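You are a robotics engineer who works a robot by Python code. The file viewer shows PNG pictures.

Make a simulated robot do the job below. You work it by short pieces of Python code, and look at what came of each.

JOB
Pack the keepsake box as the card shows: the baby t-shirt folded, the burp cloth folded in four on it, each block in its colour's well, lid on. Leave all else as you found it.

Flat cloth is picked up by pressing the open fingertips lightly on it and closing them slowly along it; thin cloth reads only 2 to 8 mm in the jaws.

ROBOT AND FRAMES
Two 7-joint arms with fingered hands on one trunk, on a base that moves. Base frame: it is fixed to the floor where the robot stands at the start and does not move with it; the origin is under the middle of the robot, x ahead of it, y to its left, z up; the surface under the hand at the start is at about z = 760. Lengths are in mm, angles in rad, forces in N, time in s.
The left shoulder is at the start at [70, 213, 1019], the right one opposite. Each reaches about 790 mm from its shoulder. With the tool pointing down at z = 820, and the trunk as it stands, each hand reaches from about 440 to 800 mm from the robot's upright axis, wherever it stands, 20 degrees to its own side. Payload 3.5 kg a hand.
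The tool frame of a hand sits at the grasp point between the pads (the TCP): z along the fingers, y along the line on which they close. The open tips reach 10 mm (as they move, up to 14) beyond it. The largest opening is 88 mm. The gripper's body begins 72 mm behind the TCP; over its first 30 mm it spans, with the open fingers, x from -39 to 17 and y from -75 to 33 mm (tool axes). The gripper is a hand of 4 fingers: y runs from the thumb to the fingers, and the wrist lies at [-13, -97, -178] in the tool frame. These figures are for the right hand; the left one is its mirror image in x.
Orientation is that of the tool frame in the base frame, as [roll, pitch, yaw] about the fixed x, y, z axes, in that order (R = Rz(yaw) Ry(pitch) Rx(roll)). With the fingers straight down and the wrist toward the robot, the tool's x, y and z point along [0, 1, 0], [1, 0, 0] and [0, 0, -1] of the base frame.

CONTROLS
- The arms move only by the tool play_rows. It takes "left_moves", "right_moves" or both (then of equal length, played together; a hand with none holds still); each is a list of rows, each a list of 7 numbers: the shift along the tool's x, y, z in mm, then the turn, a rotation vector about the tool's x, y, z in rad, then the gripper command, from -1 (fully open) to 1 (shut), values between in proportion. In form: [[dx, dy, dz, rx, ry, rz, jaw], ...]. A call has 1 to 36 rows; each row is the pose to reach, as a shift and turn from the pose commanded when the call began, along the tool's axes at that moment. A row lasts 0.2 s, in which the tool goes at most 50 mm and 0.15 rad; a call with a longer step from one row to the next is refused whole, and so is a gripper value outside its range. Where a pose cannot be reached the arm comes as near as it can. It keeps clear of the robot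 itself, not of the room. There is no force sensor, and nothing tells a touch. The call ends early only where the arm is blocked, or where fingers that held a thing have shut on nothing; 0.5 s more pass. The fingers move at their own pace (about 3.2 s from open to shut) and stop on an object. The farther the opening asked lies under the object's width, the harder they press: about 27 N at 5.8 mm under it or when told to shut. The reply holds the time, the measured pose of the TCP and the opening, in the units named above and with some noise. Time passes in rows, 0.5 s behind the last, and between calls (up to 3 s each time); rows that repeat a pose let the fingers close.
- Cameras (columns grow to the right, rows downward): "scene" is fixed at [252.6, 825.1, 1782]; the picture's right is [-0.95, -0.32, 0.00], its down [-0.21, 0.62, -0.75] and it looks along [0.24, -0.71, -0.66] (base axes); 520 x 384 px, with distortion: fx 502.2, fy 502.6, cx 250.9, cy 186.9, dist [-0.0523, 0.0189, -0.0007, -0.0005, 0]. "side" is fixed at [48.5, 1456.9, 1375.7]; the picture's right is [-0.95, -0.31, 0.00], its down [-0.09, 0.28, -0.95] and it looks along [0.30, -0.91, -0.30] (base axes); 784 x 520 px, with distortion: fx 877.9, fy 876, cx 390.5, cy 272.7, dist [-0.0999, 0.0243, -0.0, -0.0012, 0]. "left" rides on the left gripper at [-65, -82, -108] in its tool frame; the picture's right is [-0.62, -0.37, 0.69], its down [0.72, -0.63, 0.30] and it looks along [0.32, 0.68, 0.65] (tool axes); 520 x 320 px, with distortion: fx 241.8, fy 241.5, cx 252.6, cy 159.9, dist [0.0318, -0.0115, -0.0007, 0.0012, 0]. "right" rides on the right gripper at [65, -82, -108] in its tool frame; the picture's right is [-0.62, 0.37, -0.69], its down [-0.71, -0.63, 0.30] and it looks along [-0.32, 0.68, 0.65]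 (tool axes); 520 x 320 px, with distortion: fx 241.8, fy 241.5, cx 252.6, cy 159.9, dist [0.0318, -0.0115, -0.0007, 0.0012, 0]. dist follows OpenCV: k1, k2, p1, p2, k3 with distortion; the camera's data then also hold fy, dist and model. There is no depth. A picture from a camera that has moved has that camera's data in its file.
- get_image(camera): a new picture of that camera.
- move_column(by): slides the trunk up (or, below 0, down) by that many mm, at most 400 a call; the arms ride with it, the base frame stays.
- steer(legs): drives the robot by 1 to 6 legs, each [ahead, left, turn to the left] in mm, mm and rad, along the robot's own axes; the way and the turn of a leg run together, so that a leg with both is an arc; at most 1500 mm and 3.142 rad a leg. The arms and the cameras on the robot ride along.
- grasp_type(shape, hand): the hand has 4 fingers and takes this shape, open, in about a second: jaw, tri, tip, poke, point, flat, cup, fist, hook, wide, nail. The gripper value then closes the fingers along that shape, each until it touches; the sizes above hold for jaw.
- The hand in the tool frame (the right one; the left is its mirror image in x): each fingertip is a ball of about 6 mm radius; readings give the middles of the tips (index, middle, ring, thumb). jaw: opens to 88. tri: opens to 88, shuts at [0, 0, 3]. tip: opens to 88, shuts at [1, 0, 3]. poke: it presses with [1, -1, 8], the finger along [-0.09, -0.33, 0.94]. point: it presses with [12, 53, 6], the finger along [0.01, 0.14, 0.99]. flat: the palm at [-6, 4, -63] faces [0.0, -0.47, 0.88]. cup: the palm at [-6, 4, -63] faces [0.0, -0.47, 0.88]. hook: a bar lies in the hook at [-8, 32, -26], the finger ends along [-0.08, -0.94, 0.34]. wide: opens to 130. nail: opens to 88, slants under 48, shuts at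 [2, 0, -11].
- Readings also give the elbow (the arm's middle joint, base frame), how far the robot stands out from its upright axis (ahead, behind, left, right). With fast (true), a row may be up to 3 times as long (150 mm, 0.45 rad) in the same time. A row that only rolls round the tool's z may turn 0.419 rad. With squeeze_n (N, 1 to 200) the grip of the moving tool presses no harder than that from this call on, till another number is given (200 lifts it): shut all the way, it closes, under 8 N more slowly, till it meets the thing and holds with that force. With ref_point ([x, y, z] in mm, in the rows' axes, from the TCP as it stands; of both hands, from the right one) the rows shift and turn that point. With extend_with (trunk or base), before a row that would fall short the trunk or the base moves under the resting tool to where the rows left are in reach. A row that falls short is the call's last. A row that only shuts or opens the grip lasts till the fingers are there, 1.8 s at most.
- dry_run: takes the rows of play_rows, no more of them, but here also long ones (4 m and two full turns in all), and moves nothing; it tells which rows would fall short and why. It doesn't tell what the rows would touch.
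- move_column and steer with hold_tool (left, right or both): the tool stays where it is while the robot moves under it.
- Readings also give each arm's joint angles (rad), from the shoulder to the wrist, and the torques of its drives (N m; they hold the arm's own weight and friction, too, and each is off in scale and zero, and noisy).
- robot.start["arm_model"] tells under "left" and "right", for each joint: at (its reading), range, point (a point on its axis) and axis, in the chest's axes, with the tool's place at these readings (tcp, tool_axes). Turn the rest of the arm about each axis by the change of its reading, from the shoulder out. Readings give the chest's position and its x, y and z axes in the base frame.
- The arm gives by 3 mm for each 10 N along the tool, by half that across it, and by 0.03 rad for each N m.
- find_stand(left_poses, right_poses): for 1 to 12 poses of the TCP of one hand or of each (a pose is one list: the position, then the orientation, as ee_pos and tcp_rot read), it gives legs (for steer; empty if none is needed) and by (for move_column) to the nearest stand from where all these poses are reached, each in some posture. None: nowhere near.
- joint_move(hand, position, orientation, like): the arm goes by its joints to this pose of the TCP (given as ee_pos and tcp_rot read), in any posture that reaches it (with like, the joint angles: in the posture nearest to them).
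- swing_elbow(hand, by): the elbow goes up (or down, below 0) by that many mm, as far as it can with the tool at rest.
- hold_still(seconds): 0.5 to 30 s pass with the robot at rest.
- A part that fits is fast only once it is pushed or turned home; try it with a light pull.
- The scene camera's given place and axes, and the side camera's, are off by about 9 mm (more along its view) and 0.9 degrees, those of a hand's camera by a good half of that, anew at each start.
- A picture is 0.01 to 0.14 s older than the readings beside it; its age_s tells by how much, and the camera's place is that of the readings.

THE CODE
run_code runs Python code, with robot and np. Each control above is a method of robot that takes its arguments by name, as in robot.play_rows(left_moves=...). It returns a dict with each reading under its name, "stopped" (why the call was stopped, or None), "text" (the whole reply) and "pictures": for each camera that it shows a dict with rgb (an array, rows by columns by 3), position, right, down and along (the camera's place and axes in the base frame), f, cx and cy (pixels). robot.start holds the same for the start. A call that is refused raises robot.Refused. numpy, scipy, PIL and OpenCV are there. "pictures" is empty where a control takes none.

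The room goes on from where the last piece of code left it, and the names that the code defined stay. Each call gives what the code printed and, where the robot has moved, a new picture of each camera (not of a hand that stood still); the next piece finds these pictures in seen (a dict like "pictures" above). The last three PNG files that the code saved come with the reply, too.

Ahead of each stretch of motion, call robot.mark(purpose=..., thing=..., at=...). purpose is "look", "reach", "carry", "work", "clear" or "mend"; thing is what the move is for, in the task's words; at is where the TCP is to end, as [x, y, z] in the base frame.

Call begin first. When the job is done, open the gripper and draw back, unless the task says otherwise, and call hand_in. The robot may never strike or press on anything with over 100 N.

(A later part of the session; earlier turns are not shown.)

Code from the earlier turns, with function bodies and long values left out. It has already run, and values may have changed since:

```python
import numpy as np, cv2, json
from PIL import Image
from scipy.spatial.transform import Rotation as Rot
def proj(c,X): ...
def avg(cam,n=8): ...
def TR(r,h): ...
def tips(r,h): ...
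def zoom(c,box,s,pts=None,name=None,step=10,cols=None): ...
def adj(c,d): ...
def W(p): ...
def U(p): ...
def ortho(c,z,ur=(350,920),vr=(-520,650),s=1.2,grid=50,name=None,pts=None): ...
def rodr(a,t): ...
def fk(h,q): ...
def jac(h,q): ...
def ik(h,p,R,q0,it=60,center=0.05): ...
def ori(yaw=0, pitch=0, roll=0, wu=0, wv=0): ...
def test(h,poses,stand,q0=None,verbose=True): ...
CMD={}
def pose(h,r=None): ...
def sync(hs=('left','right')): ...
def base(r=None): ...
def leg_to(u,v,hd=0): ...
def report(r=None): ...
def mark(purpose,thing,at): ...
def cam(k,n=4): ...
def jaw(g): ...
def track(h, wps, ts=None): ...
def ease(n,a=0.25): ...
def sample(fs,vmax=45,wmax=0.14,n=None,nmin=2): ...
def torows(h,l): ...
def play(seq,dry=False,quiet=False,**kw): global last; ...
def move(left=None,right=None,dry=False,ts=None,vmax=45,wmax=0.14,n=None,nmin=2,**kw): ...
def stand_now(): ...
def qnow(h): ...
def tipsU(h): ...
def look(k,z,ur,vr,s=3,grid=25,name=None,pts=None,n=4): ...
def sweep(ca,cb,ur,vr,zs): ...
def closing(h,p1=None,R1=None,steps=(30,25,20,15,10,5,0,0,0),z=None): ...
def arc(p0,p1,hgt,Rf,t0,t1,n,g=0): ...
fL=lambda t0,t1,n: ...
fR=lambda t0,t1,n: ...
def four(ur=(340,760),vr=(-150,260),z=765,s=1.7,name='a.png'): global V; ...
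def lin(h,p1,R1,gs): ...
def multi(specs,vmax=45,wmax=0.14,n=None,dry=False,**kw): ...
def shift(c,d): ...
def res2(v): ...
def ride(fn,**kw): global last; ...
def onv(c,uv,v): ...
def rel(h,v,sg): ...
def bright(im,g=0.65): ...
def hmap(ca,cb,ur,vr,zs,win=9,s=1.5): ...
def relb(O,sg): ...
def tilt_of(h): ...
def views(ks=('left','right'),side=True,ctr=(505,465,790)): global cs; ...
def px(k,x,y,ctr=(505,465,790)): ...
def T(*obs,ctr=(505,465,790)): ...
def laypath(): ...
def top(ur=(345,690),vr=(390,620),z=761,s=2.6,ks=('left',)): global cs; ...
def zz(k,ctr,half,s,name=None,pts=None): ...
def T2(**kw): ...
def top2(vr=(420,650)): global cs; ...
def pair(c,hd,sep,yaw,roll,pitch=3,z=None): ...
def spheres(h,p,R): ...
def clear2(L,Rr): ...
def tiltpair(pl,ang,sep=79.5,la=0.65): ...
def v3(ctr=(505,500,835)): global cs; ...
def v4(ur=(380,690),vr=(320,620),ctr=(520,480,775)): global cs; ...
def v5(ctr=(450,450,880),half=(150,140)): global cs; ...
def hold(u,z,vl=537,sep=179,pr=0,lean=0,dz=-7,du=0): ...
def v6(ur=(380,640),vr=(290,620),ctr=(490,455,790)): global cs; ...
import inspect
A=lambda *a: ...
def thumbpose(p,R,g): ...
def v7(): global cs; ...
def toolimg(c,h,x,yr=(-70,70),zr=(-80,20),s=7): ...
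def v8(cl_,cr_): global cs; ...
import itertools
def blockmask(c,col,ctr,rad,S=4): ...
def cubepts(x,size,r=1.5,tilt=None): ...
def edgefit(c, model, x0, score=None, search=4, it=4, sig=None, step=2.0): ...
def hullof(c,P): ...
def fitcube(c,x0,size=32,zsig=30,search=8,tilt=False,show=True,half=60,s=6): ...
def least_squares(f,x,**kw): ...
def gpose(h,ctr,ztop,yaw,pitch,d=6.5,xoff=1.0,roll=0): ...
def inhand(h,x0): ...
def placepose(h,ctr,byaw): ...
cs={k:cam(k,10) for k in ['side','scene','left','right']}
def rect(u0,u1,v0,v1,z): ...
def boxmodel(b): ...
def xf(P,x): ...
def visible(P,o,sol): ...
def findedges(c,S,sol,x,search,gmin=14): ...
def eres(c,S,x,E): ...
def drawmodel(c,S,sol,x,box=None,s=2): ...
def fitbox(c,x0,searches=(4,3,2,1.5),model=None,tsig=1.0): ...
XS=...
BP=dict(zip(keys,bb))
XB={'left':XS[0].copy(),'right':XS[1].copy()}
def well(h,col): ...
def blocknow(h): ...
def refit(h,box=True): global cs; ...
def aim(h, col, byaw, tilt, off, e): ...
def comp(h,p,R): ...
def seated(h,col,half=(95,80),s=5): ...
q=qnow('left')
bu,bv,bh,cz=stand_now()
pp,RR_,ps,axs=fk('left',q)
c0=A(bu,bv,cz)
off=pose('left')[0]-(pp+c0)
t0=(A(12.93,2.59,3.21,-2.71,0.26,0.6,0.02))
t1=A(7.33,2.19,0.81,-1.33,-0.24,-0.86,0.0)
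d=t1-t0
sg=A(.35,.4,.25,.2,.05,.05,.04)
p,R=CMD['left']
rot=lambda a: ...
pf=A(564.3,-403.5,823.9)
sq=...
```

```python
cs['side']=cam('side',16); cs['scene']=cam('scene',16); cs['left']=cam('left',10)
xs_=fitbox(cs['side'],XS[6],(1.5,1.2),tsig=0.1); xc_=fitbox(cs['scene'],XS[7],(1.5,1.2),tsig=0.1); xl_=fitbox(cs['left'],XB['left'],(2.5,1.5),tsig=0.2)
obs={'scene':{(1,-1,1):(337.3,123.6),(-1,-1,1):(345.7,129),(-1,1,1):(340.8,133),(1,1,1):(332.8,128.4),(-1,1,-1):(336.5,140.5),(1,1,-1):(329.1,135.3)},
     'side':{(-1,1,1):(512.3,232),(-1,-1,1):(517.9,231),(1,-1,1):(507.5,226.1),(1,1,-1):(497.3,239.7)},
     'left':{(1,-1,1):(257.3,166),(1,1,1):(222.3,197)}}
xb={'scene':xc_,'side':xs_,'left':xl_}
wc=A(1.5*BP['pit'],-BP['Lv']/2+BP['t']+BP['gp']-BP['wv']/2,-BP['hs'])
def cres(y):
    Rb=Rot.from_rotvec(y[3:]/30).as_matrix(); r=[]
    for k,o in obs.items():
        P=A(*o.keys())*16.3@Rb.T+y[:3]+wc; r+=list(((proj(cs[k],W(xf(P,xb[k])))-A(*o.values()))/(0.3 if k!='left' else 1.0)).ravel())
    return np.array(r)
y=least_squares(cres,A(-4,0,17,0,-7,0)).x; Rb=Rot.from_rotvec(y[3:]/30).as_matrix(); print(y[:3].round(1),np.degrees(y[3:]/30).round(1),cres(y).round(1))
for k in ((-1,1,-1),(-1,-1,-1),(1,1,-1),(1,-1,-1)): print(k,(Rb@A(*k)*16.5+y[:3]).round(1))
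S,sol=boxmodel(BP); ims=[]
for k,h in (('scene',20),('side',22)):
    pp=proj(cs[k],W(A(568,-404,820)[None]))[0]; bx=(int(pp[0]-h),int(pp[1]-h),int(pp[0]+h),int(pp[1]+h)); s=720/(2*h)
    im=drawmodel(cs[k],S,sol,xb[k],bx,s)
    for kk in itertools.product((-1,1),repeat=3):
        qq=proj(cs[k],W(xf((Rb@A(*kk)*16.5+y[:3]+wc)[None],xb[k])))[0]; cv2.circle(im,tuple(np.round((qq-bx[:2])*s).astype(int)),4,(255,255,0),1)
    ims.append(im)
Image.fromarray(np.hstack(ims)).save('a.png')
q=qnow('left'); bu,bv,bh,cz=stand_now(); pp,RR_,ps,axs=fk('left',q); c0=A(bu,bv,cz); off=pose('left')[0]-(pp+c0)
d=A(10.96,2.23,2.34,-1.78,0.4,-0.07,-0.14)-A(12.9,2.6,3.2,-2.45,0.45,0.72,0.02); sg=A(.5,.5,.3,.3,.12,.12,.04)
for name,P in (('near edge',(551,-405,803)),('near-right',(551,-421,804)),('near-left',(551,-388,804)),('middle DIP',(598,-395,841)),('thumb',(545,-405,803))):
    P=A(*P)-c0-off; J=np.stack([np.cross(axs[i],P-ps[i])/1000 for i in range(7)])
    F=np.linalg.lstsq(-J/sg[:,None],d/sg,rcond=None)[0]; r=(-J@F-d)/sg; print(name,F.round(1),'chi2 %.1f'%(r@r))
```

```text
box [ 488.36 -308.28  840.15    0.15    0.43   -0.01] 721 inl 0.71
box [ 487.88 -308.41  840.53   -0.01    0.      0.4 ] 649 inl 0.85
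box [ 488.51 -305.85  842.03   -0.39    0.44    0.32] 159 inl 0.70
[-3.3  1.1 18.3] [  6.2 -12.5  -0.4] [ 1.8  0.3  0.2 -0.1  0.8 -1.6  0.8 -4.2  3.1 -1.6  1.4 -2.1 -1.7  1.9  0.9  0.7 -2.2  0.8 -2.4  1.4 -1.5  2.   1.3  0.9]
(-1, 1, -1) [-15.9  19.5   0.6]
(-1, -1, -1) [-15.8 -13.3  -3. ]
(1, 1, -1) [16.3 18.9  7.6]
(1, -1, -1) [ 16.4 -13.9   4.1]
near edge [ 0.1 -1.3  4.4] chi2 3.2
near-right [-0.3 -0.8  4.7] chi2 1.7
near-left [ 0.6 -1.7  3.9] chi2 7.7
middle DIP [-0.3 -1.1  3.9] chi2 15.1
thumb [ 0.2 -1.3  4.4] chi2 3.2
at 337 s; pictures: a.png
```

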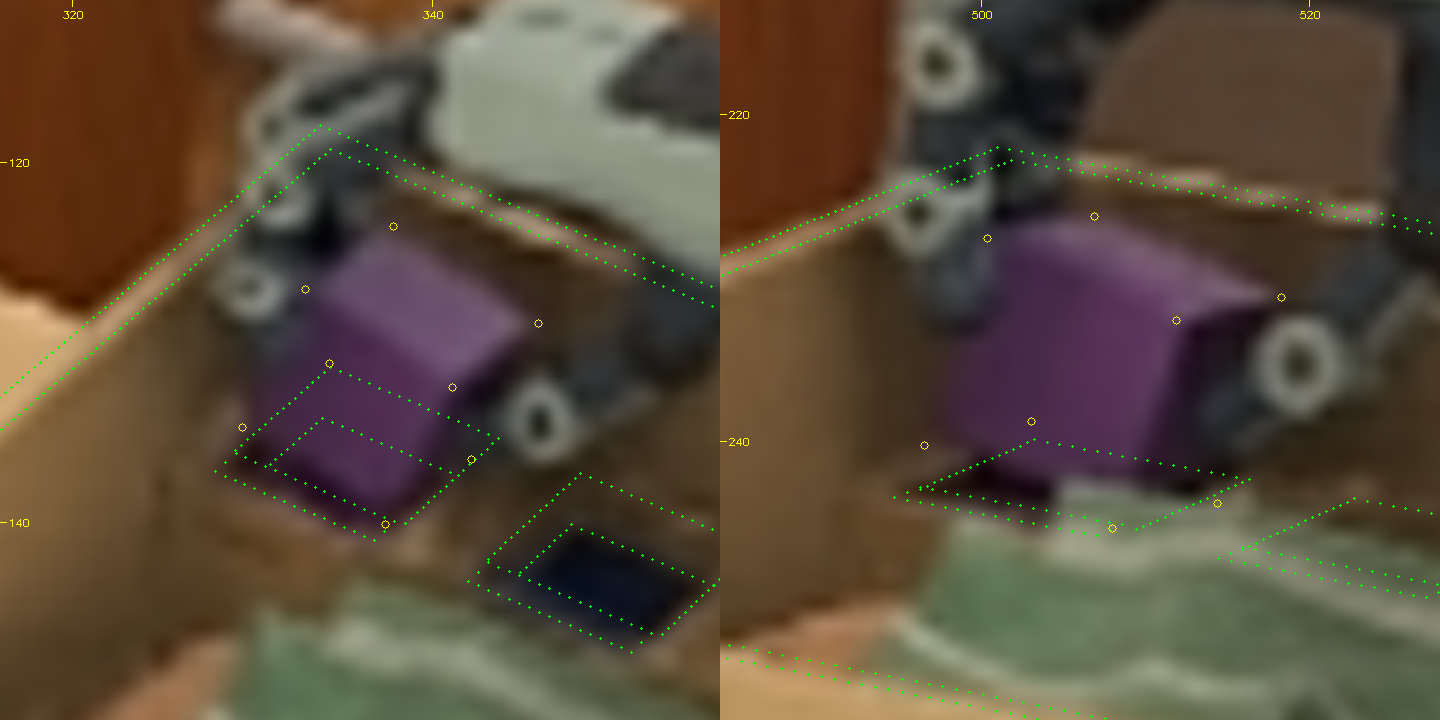

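```python
p,R=CMD['left']
mark('mend','purple block',p+A(0,-3,0))
play({'left':[(p+A(0,-0.5,2.5),R,26),(p+A(0,-2.5,3),R,26),(p+A(0,-3,1.5),R,26),(p+A(0,-3,0),R,26)]})
cs['side']=cam('side',12); cs['scene']=cam('scene',12); cs['left']=cam('left',8)
ims=[]
for k,h in (('scene',20),('side',22)):
    pp=proj(cs[k],W(A(568,-404,820)[None]))[0]; bx=(int(pp[0]-h),int(pp[1]-h),int(pp[0]+h),int(pp[1]+h)); ims.append(drawmodel(cs[k],S,sol,xb[k],bx,720/(2*h)))
Image.fromarray(np.hstack(ims)).save('a.png')
zoom(cs['left'],(170,130,360,290),5,name='b.png',step=20)
```

```text
rows 4
t 337.8 stopped None base [   0.773 -345.288   -0.004] chest z 1019.0
left [ 563.8 -407.8  824.9] meas-cmd [-0.5 -1.3  1. ] rot 0.013 gap 32.9 
   q [ 2.04 -0.29  0.96  1.59  1.22  0.62  0.38] tau [11.47, 2.11, 3.35, -2.07, 0.24, 0.07, -0.05] 
   tips [[-5.6, 22.0, 3.1], [10.0, 22.9, 3.2], [23.3, 17.0, 1.2], [-0.3, -20.1, 2.5]]
right [ 410.9 -603.4  893.7] meas-cmd [-1.1 -3.4 -1.3] rot 0.005 gap 46.9 
   q [ 2.67  0.81  0.53  1.96  0.82 -0.77 -2.02] tau [9.6, -5.09, 5.63, -2.92, -0.42, -0.11, 0.02] 
   tips [[5.1, 29.8, 2.9], [-9.6, 29.3, 3.3], [-23.0, 30.2, 0.5], [-0.1, -30.7, 1.7]]
at 338 s; pictures: scene, side, a.png, b.png
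```

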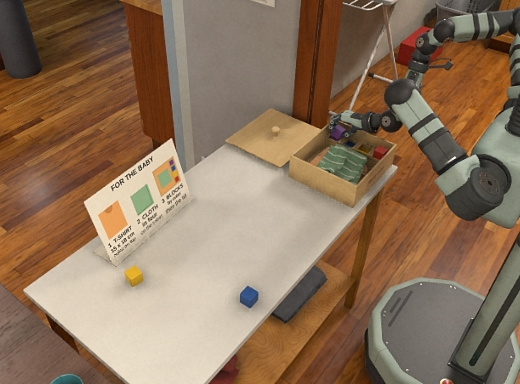

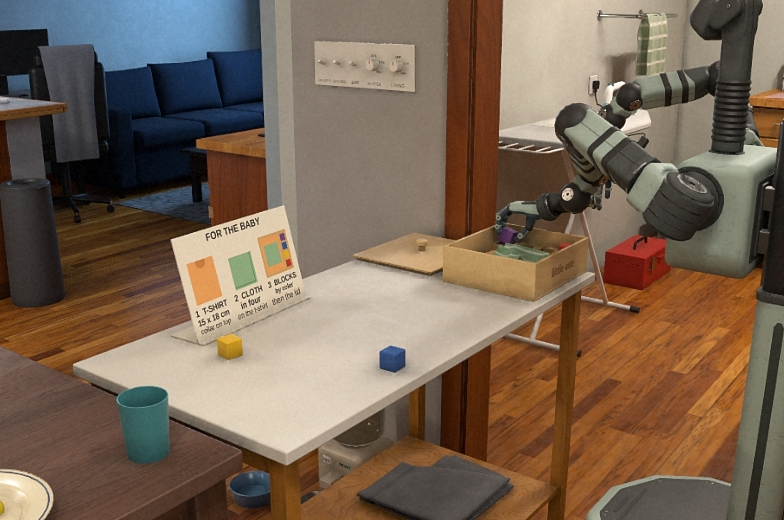

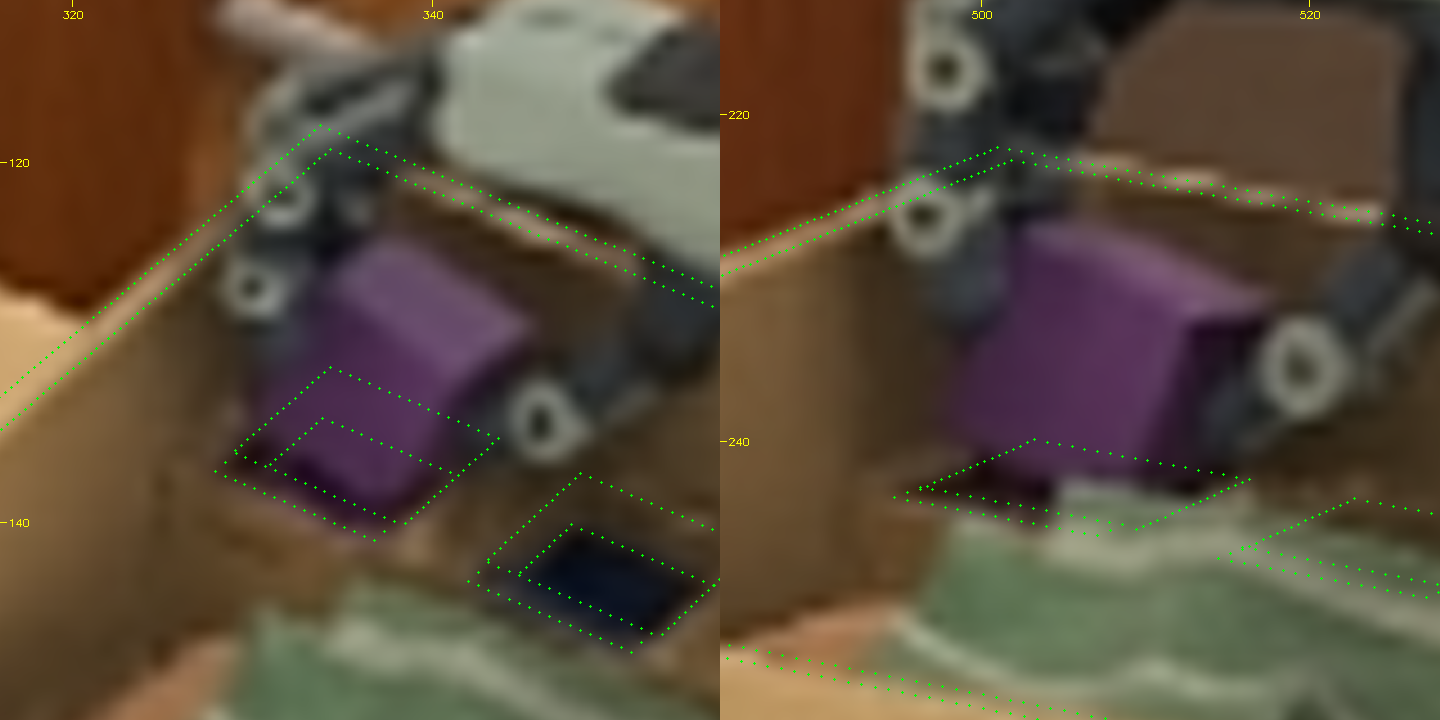

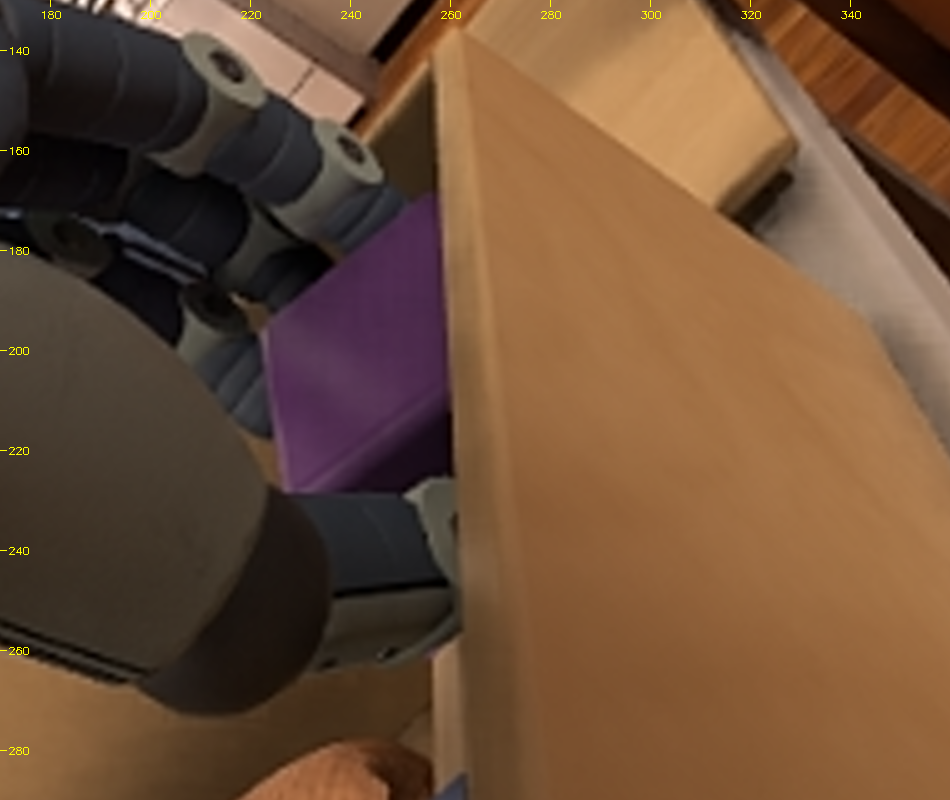

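```python
cs['side']=cam('side',30); cs['scene']=cam('scene',30)
def enh(im,g=0.6): return (255*(im/255.)**g).astype(np.uint8)
ims=[]
for k,h in (('scene',16),('side',18)):
    pp=proj(cs[k],W(A(566,-404,818)[None]))[0]; bx=(int(pp[0]-h),int(pp[1]-h),int(pp[0]+h),int(pp[1]+h)); s=800/(2*h)
    c=cs[k]; M=np.array([[s,0,-bx[0]*s],[0,s,-bx[1]*s]],float)
    im=cv2.warpAffine(c['rgb'],M,(800,800),flags=cv2.INTER_LANCZOS4).astype(float)
    im=np.clip((im-10)*1.9,0,255).astype(np.uint8); im=enh(im,0.8)
    for x in range(bx[0],bx[2],2): cv2.putText(im,str(x),(int((x-bx[0])*s)-10,14),0,0.38,(255,255,0),1); cv2.line(im,(int((x-bx[0])*s),16),(int((x-bx[0])*s),24),(255,255,0),1)
    for y_ in range(bx[1],bx[3],2): cv2.putText(im,str(y_),(10,int((y_-bx[1])*s)+4),0,0.38,(255,255,0),1); cv2.line(im,(0,int((y_-bx[1])*s)),(8,int((y_-bx[1])*s)),(255,255,0),1)
    for kk in ((-1,-1),(-1,1),(1,1),(1,-1)):
        qq=proj(c,W(xf((wc+A(kk[0]*18.2,kk[1]*18.3,0))[None],xb[k])))[0]; cv2.circle(im,tuple(np.round((qq-bx[:2])*s).astype(int)),4,(0,255,0),-1)
    ims.append(im)
Image.fromarray(np.hstack(ims)).save('a.png')
```

```text
at 338 s; pictures: a.png
```

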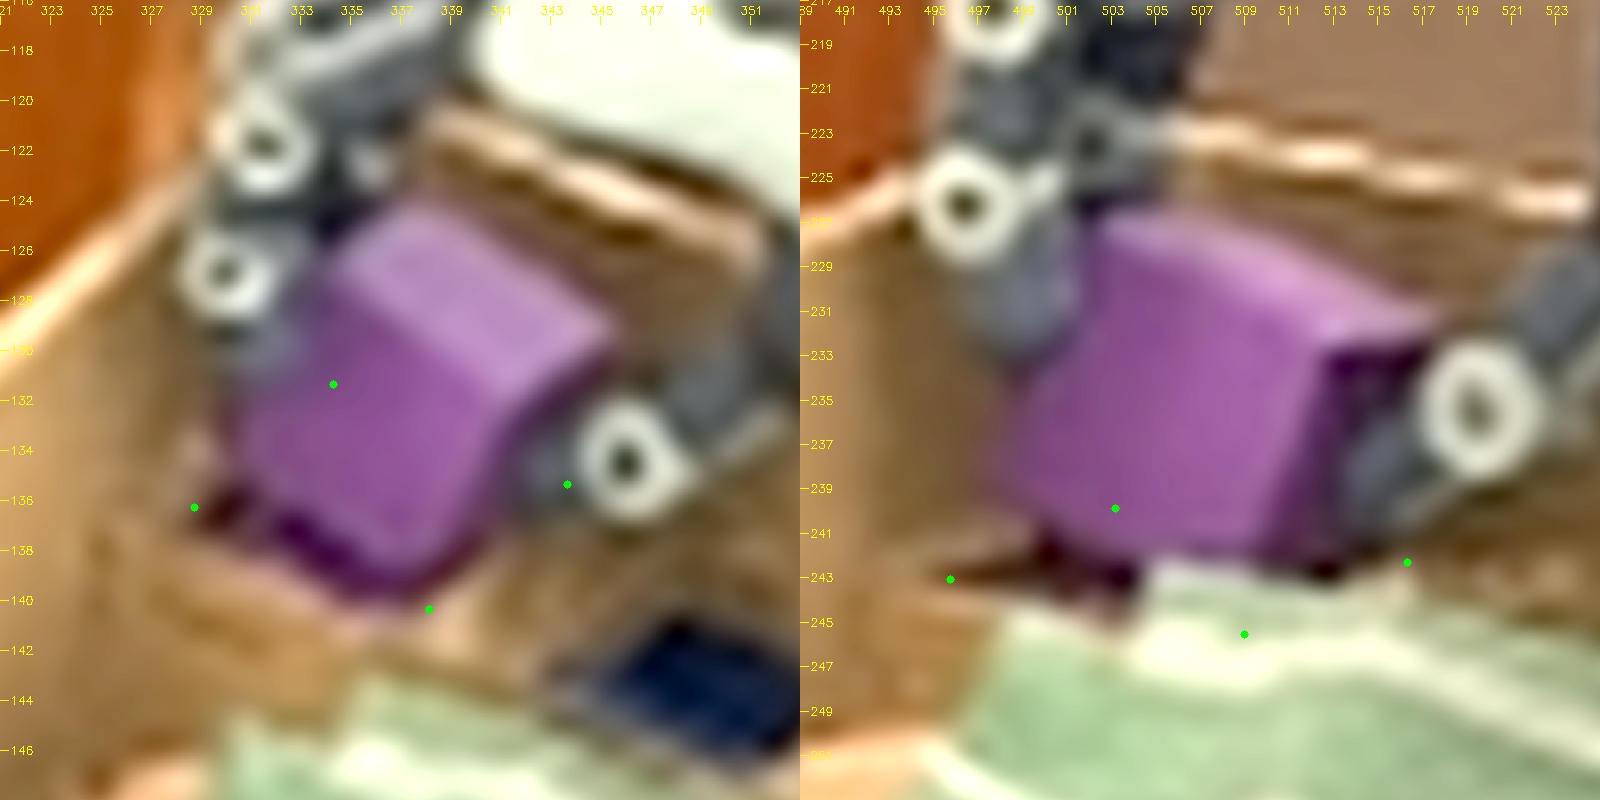

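```python
cs['left']=cam('left',12); xl_=fitbox(cs['left'],xl_,(2.5,1.5),tsig=0.2); xb['left']=xl_
obs={'scene':{(1,-1,1):(337.7,123.8),(-1,-1,1):(345.7,129.1),(-1,1,1):(341.3,132.3),(1,1,1):(333.6,127.2),(-1,1,-1):(337.2,139.3),(1,1,-1):(329.7,134.5)},
     'side':{(-1,1,1):(512.7,232.5),(-1,-1,1):(517.9,231.3),(1,-1,1):(507.3,226.4),(1,1,1):(502.3,227),(1,1,-1):(497.4,239.6)}}
lines=[((1,1,1),(1,-1,1),[(226,192.5),(254,169.5)],16.05),((1,1,1),(-1,1,1),[(222.5,200),(226.5,226)],16.05),((-1,1,1),(-1,-1,1),[(236,226),(258,208.5)],15.9)]
def cres(y,wl=1):
    Rb=Rot.from_rotvec(y[3:6]/30).as_matrix(); r=[]
    for k,o in obs.items():
        P=A(*o.keys())*y[6]@Rb.T+y[:3]+wc; r+=list(((proj(cs[k],W(xf(P,xb[k])))-A(*o.values()))/0.3).ravel())
    for a,b,pts,hh in lines:
        uv=proj(cs['left'],W(xf(A(a,b)*hh@Rb.T+y[:3]+wc,xl_))); d=uv[1]-uv[0]; n=A(d[1],-d[0])/np.linalg.norm(d); r+=[wl*(A(*p)-uv[0])@n/1.0 for p in pts]
    return np.array(r)
for wl in (0,1):
    y=least_squares(lambda y:cres(y,wl),A(-4,0,17,0,-7,0,15.7)).x; Rb=Rot.from_rotvec(y[3:6]/30).as_matrix(); print(y[[0,1,2,6]].round(1),np.degrees(y[3:6]/30).round(1),cres(y).round(1))
    for k in ((-1,1,-1),(-1,-1,-1),(1,1,-1),(1,-1,-1)): print(k,(Rb@A(*k)*16.5+y[:3]).round(1))
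print((tipsU('left')-xf(wc,xl_)).round(1))
```

```text
box [ 488.38 -306.13  842.56   -0.33    0.57    0.65] 176 inl 0.73
[-4.   1.2 19.3 15.6] [  8.4 -14.9   2.3] [ 1.   0.2 -0.2 -0.1  1.1  0.3  1.  -0.4  1.5  0.7  1.1 -0.8 -0.4 -0.   0.3  0.7 -0.8  0.  -2.5  1.1 -0.6 -1.4  0.3 -1.5  4.1  4.2  1.1  0.3]
(-1, 1, -1) [-16.7  19.6   1.6]
(-1, -1, -1) [-14.8 -13.   -3. ]
(1, 1, -1) [15.2 20.3 10.1]
(1, -1, -1) [ 17.1 -12.3   5.5]
[-2.9 -0.9 18.3 15.7] [  9.  -14.2   1.9] [ 0.9 -0.2 -0.1 -0.7  1.1 -0.7  0.9 -1.2  1.6  0.2  1.1 -1.3 -0.5 -0.1  0.5  1.1 -0.7  0.8 -2.7  1.3 -0.6 -0.8  0.7 -0.7  0.4  0.5  0.8  0.3]
(-1, 1, -1) [-15.8  17.7   0.9]
(-1, -1, -1) [-14.  -14.8  -4. ]
(1, 1, -1) [16.2 18.2  9.1]
(1, -1, -1) [ 17.9 -14.4   4.1]
[[ 16.4  -8.4  30.1]
 [ 16.9   7.2  30.8]
 [ 10.5  20.4  30.3]
 [-21.5  -3.4  11.7]]
at 338 s; pictures: none, as the robot has not moved
```

```python
p,R=CMD['left']; bc=xf(wc+A(1,2,2.5),xl_)   # block's bottom centre
def st_(a,d):
    Rx=Rot.from_euler('x',-a,degrees=True).as_matrix(); return (bc+Rx@(p-bc)+A(*d),Rx@R,26)
sq=[st_(0,(0,0,3)),st_(2.5,(-0.5,-0.8,5)),st_(5.5,(-1.2,-2,5)),st_(7.5,(-1.5,-2.3,4)),st_(7.5,(-1.5,-2.3,1.5)),st_(7.5,(-1.5,-2.3,-1))]
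print(sq[-1][0]); mark('mend','purple block',sq[-1][0])
play({'left':sq})
def v9(ctr):
    cs['side']=cam('side',24); cs['scene']=cam('scene',24); ims=[]
    for k,h in (('scene',16),('side',18)):
        pp=proj(cs[k],W(A(ctr[0],ctr[1],818)[None]))[0]; bx=(int(pp[0]-h),int(pp[1]-h),int(pp[0]+h),int(pp[1]+h)); s=800/(2*h)
        c=cs[k]; M=np.array([[s,0,-bx[0]*s],[0,s,-bx[1]*s]],float)
        im=cv2.warpAffine(c['rgb'],M,(800,800),flags=cv2.INTER_LANCZOS4).astype(float)
        im=np.clip((im-10)*1.6,0,255).astype(np.uint8); im=enh(im,0.8)
        for x in range(bx[0],bx[2],2): cv2.putText(im,str(x),(int((x-bx[0])*s)-10,14),0,0.38,(255,255,0),1); cv2.line(im,(int((x-bx[0])*s),16),(int((x-bx[0])*s),24),(255,255,0),1)
        for y_ in range(bx[1],bx[3],2): cv2.putText(im,str(y_),(10,int((y_-bx[1])*s)+4),0,0.38,(255,255,0),1); cv2.line(im,(0,int((y_-bx[1])*s)),(8,int((y_-bx[1])*s)),(255,255,0),1)
        w=A(round((ctr[0]-488)/54-0.5)*54+27,wc[1],wc[2])
        for kk in ((-1,-1),(-1,1),(1,1),(1,-1)):
            qq=proj(c,W(xf((w+A(kk[0]*18.2,kk[1]*18.3,0))[None],xb[k])))[0]; cv2.circle(im,tuple(np.round((qq-bx[:2])*s).astype(int)),4,(0,255,0),-1)
            qq=proj(c,W(xf((w+A(kk[0]*16,kk[1]*16,33.3-11.7))[None],xb[k])))[0]; cv2.circle(im,tuple(np.round((qq-bx[:2])*s).astype(int)),5,(0,255,255),1)
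        ims.append(im)
    Image.fromarray(np.hstack(ims)).save('a.png')
v9((568,-404))
```

```text
[ 562.8   -406.213  823.227]
rows 6
t 339.3 stopped None base [   0.773 -345.288   -0.004] chest z 1018.8
left [ 562.8 -406.3  823.2] meas-cmd [-0.  -0.1 -0. ] rot 0.012 gap 32.0 
   q [ 2.03 -0.22  0.96  1.66  1.16  0.68  0.46] tau [12.55, 1.16, 4.01, -2.3, -0.12, 0.51, 0.06] 
   tips [[-4.7, 21.5, 3.5], [10.0, 22.9, 3.2], [23.3, 17.0, 1.2], [-0.3, -20.1, 2.5]]
right [ 411.3 -603.4  893.5] meas-cmd [-0.7 -3.4 -1.5] rot 0.005 gap 46.9 
   q [ 2.67  0.81  0.53  1.96  0.82 -0.77 -2.02] tau [9.97, -5.26, 5.77, -3.04, -0.4, -0.11, 0.05] 
   tips [[5.1, 29.8, 2.9], [-9.6, 29.3, 3.3], [-23.0, 30.2, 0.5], [-0.1, -30.7, 1.7]]
at 339 s; pictures: scene, left, side, a.png
```

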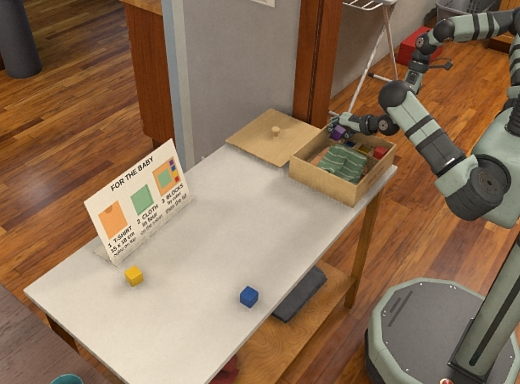

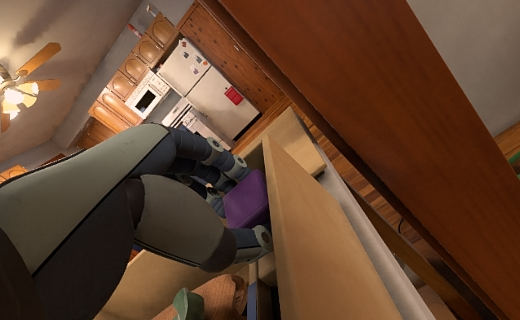

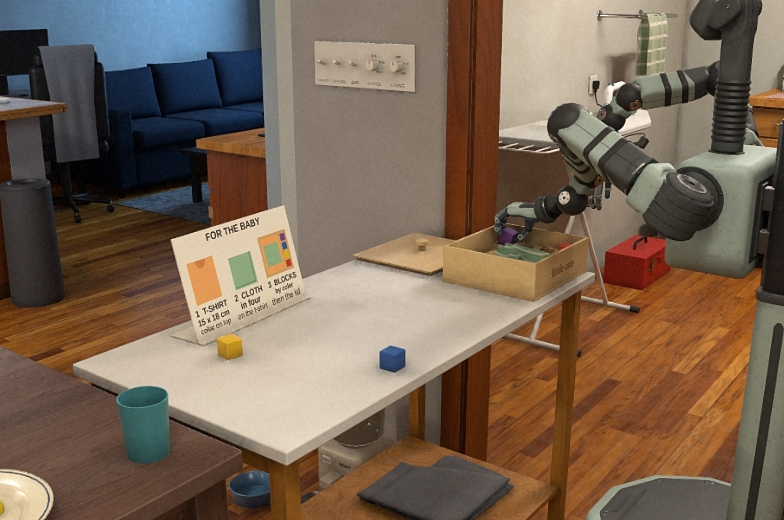

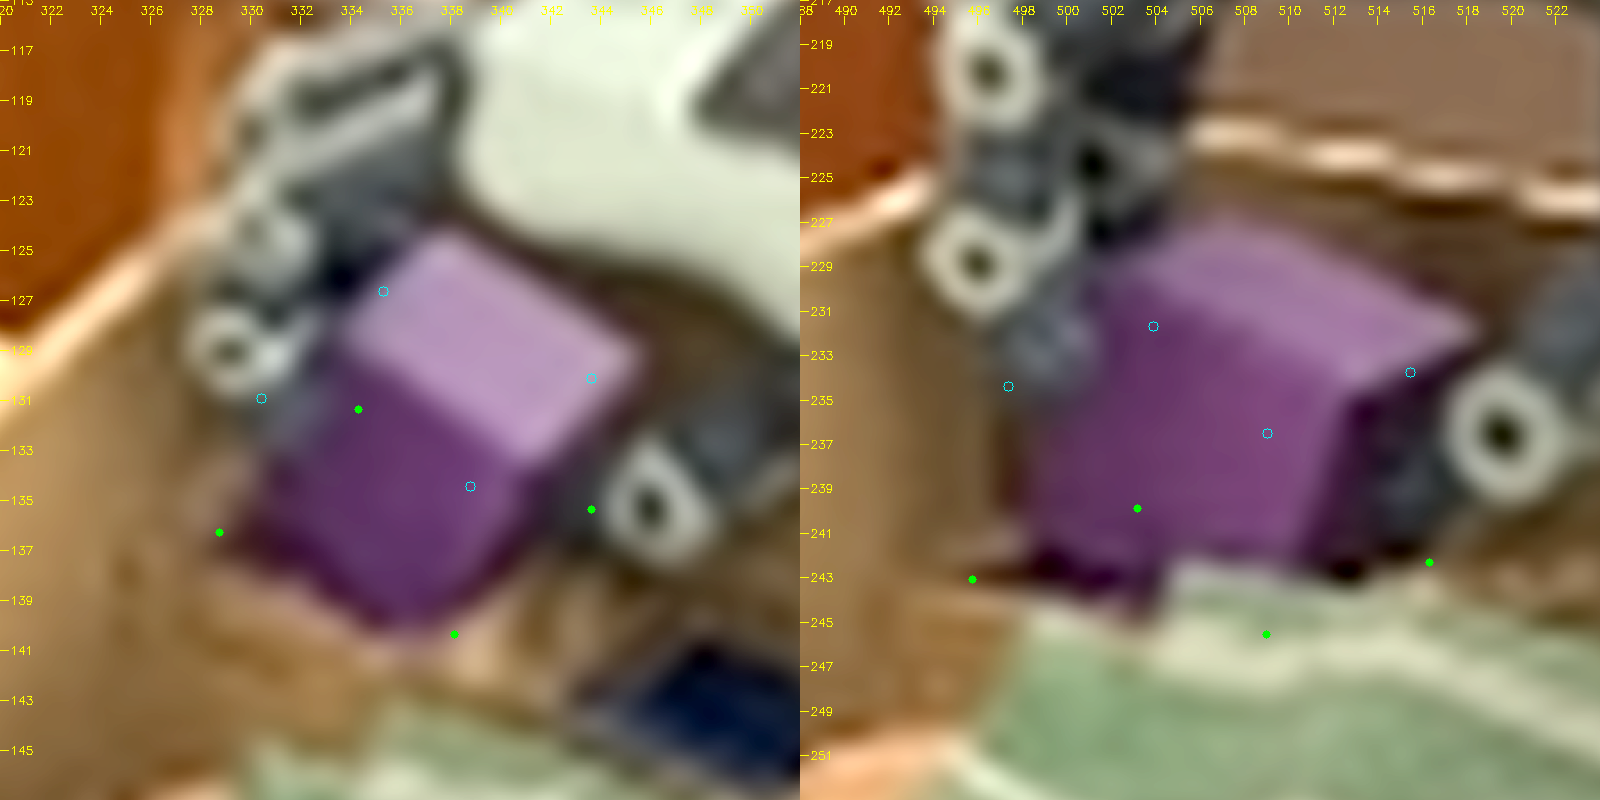

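```python
p,R=CMD['left']
mark('clear','purple block',p+A(-8,6,66))
sq=[(p+A(du,dv,dz),R,g) for du,dv,dz,g in ((0,0,-1,26),(0,0,-0.5,34),(0,0,1,38),(0,0,2,41),(0,0,3,42),(0,0,8,44),(-1,0,18,46),(-3,2,36,48),(-6,4,56,48),(-8,6,66,48))]
play({'left':sq})
v9((568,-404))
cs['left']=cam('left',10); XB['left']=fitbox(cs['left'],XB['left'],(3,2,1.5),tsig=0.25)
Image.fromarray(seated('left','purple')).save('b.png')
```

```text
rows 10
t 342.1 stopped None base [   0.773 -345.288   -0.004] chest z 1018.8
left [ 553.1 -402.1  889.5] meas-cmd [-1.7 -1.9  0.3] rot 0.011 gap 46.5 
   q [ 2.19 -0.15  1.07  1.75  1.21  0.56  0.45] tau [12.85, 3.0, 3.86, -2.45, 0.31, 0.54, 0.07] 
   tips [[-5.8, 29.2, 2.7], [9.0, 29.7, 3.4], [22.7, 29.5, 1.4], [0.5, -29.8, 2.8]]
right [ 411.  -603.3  893.6] meas-cmd [-1.  -3.3 -1.4] rot 0.004 gap 46.9 
   q [ 2.67  0.81  0.53  1.96  0.82 -0.77 -2.02] tau [9.74, -5.61, 5.59, -3.44, -0.44, -0.16, 0.02] 
   tips [[5.1, 29.8, 2.9], [-9.6, 29.3, 3.3], [-23.0, 30.2, 0.5], [-0.1, -30.7, 1.7]]
box [ 487.63 -306.04  841.49   -0.26    0.11    0.01] 209 inl 0.90
at 342 s; pictures: scene, left, side, a.png, b.png
```

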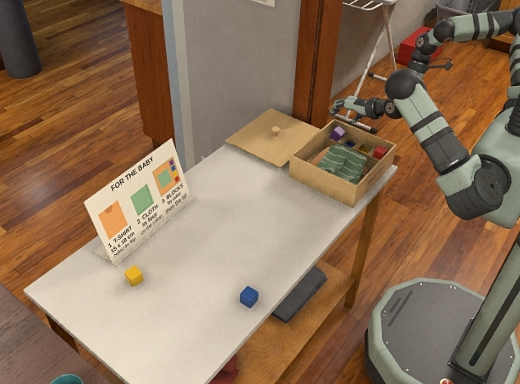

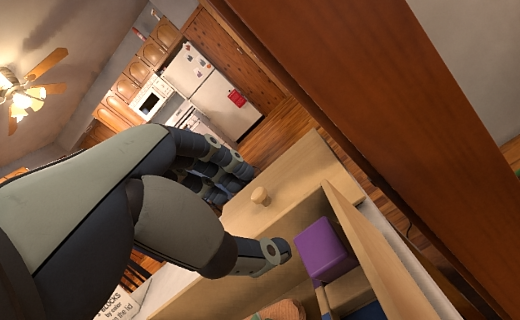

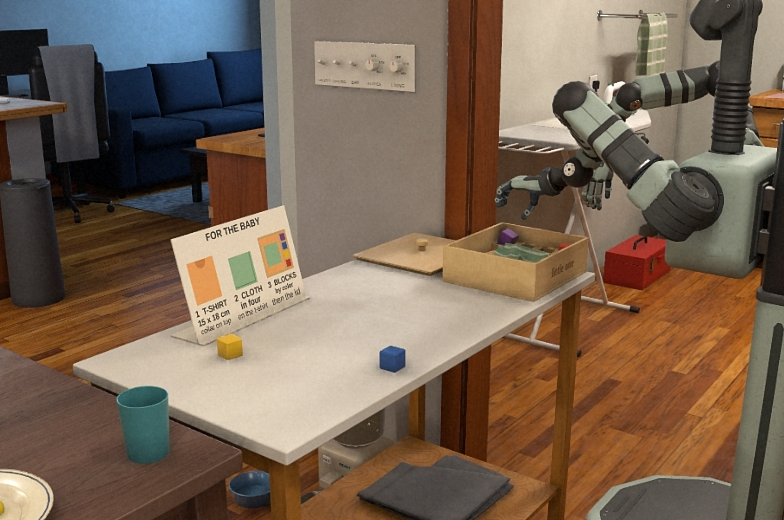

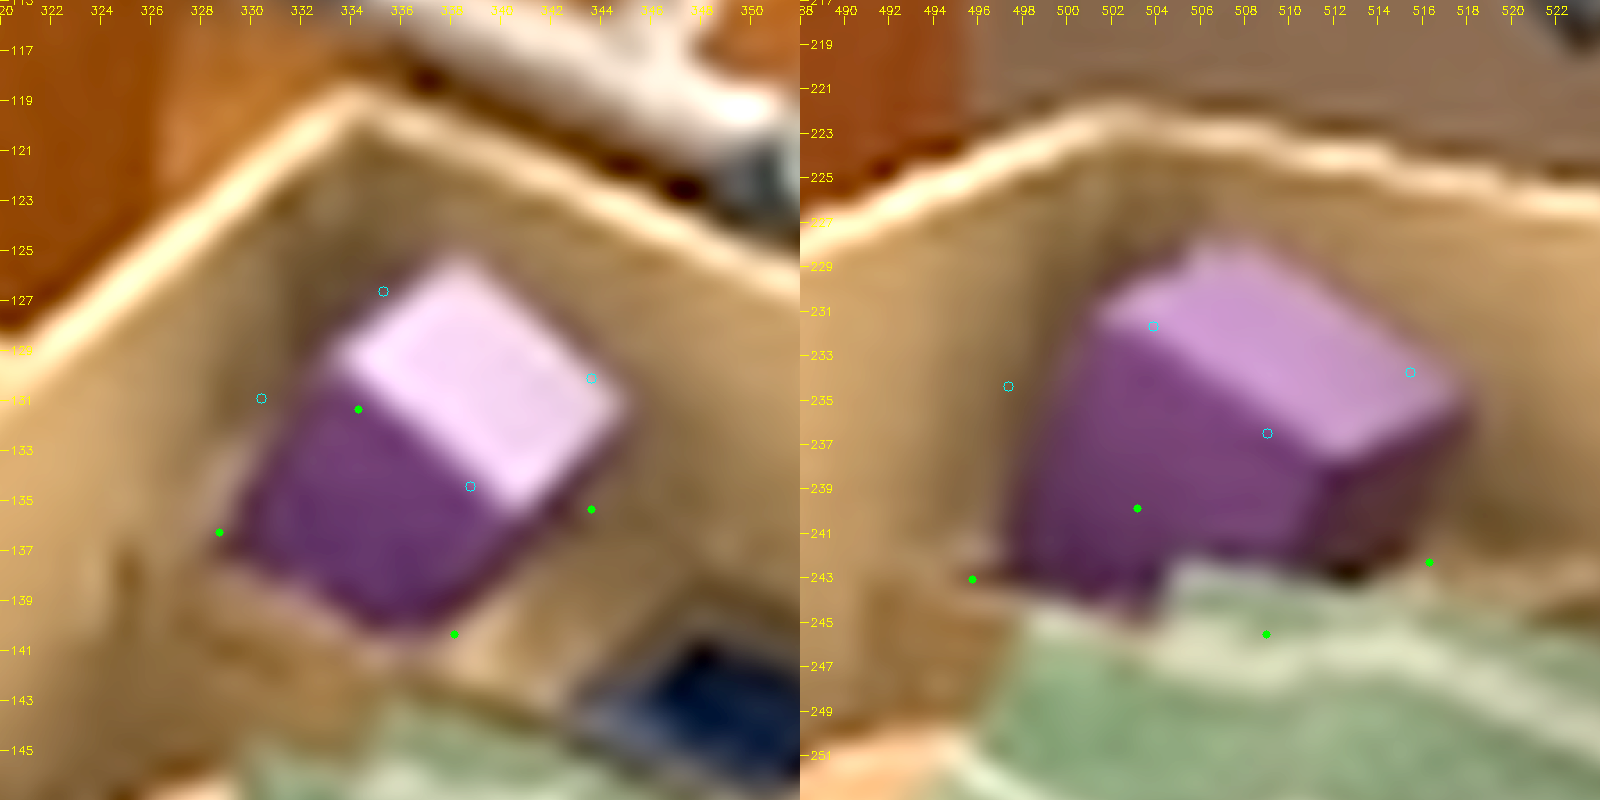

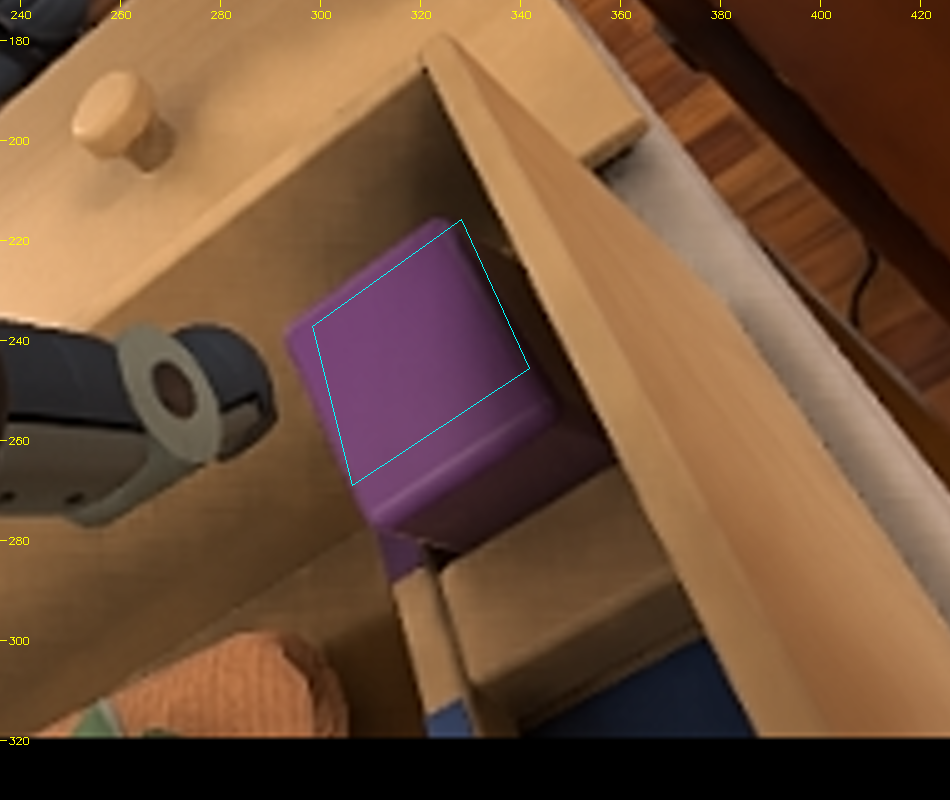

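```python
xb['left']=XB['left']
obs={'scene':{(1,-1,1):(338.3,125),(-1,-1,1):(345.2,131),(-1,1,1):(340.3,135.7),(1,1,1):(333,129.3)},
     'side':{(1,-1,1):(507.5,227.3),(-1,-1,1):(518.5,234.7),(-1,1,1):(512,238.3),(1,1,1):(501,231.3)},
     'left':{(1,-1,1):(324.5,215.3),(1,1,1):(292.7,238.5),(-1,1,1):(310.5,277.5),(-1,-1,1):(347,254)}}
lines=[]
def cres(y):
    Rb=Rot.from_rotvec(y[3:6]/30).as_matrix(); r=[]
    for k,o in obs.items():
        P=A(*o.keys())*y[6]@Rb.T+y[:3]+wc; r+=list(((proj(cs[k],W(xf(P,xb[k])))-A(*o.values()))/(0.3 if k!='left' else 0.7)).ravel())
    return np.array(r)
y=least_squares(cres,A(-2,0,10,0,-10,0,15.7)).x; Rb=Rot.from_rotvec(y[3:6]/30).as_matrix(); print(y[[0,1,2,6]].round(1),np.degrees(y[3:6]/30).round(1),cres(y).round(1))
top=y[:3]+Rb[:,2]*y[6]; ctr=top+Rb[:,2]*(0.7-16.6)
for k in itertools.product((-1,1),repeat=3): print(k,(Rb@A(*k)*16.6+ctr).round(1))
c=dict(cs['left']); c['rgb']=enh(cam('left',24)['rgb'],0.65); zoom(c,(280,200,380,310),9,name='b.png',step=10)
```

```text
[-2.  -1.5 10.9 16.1] [ -2.9 -22.   -0.6] [-0.  -0.6  1.3  0.2  0.7  0.2  0.5  0.4  0.4  1.8 -0.9 -0.4 -1.5 -1.3 -0.6 -0.7 -1.3 -0.3  0.5 -0.4  0.8  0.7  0.4  0.3]
(-1, -1, -1) [-11.6 -18.9  -9.7]
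(-1, -1, 1) [-24.  -17.2  21.1]
(-1, 1, -1) [-10.9  14.3 -11.2]
(-1, 1, 1) [-23.3  16.   19.5]
(1, -1, -1) [ 19.2 -18.9   2.8]
(1, -1, 1) [  6.8 -17.2  33.5]
(1, 1, -1) [19.9 14.2  1.2]
(1, 1, 1) [ 7.5 16.  31.9]
at 342 s; pictures: b.png
```

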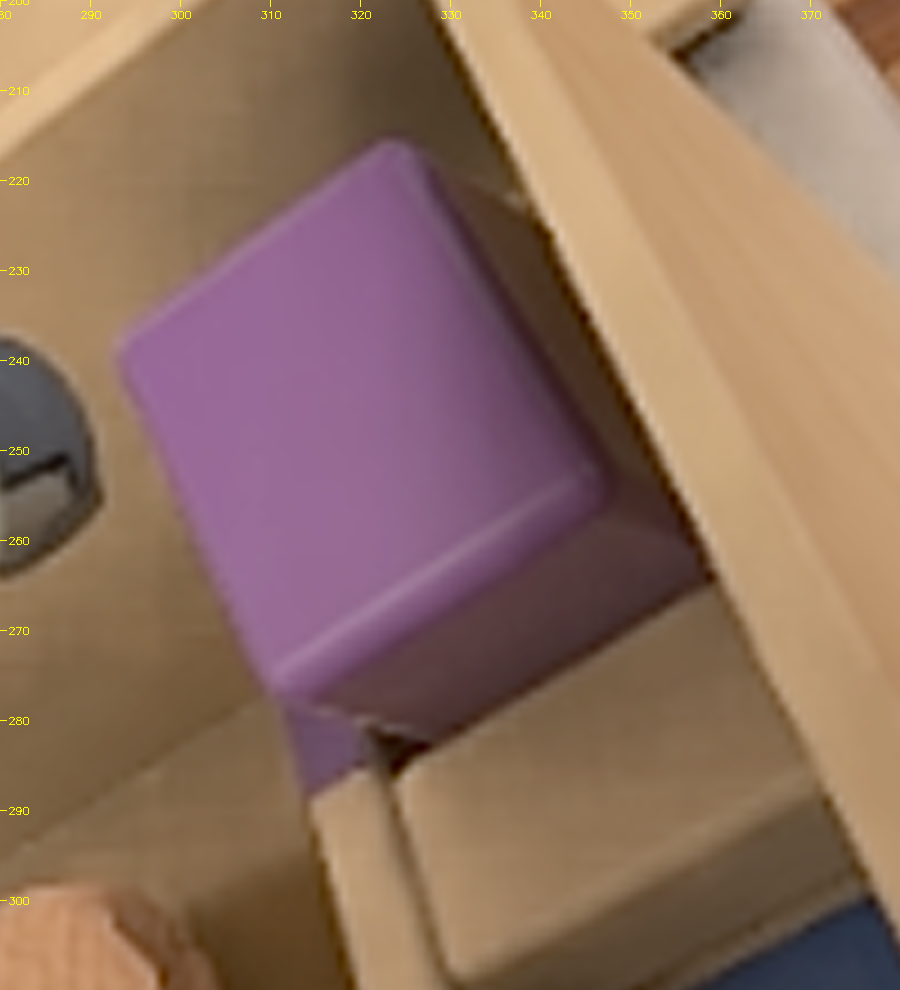

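```python
p,R=CMD['left']; w0=xf(wc,XB['left']); print(w0)
R2=Rot.from_euler('x',2.5,degrees=True).as_matrix()@R
pg=w0+A(-6.2,0,22.3)+A(0.3,0.5,0)
mark('mend','purple block',pg)
move(left=[(pg+A(-7.5,0,24),R2,41),(pg+A(-3.2,0,9),R2,40),(pg,R2,40)],ts=[0.55,0.8,1],vmax=14)
if abs(pose('left')[0][2]-pg[2])<2:
    play({'left':[(pg,R2,g) for g in (36,32,28,26,26)]},squeeze_n=8)
v9((568,-404))
```

```text
[ 568.151 -404.694  801.718]
rows 7
t 343.8 stopped None base [   0.773 -345.288   -0.004] chest z 1020.4
left [ 561.7 -405.3  824.1] meas-cmd [-0.5 -1.1  0.1] rot 0.010 gap 40.5 
   q [ 2.03 -0.24  0.96  1.65  1.18  0.67  0.45] tau [13.68, 2.55, 4.0, -2.4, 0.33, 0.58, 0.03] 
   tips [[-4.4, 26.4, 2.8], [8.9, 26.4, 2.8], [23.8, 26.2, 1.7], [0.0, -27.3, 2.3]]
right [ 411.  -603.4  893.5] meas-cmd [-1.  -3.4 -1.5] rot 0.004 gap 46.9 
   q [ 2.67  0.81  0.53  1.96  0.82 -0.77 -2.02] tau [10.58, -4.98, 5.42, -2.94, -0.41, -0.13, -0.01] 
   tips [[5.1, 29.8, 2.9], [-9.6, 29.3, 3.3], [-23.0, 30.2, 0.5], [-0.1, -30.7, 1.7]]
rows 5
t 345.6 stopped None base [   0.773 -345.288   -0.004] chest z 1020.4
left [ 561.7 -405.2  824.3] meas-cmd [-0.6 -1.   0.3] rot 0.010 gap 32.2 
   q [ 2.03 -0.24  0.96  1.65  1.18  0.67  0.45] tau [13.17, 2.3, 3.57, -2.77, 0.24, 0.6, 0.0] 
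   tips [[-4.4, 21.5, 2.6], [9.2, 23.0, 3.3], [22.5, 17.9, -0.3], [0.0, -20.4, 2.6]]
right [ 411.1 -603.4  893.5] meas-cmd [-0.9 -3.4 -1.5] rot 0.004 gap 46.9 
   q [ 2.67  0.81  0.53  1.96  0.82 -0.77 -2.02] tau [10.07, -5.06, 5.41, -2.91, -0.43, -0.11, -0.05] 
   tips [[5.1, 29.8, 2.9], [-9.6, 29.3, 3.3], [-23.0, 30.2, 0.5], [-0.1, -30.7, 1.7]]
at 346 s; pictures: scene, left, side, a.png
```

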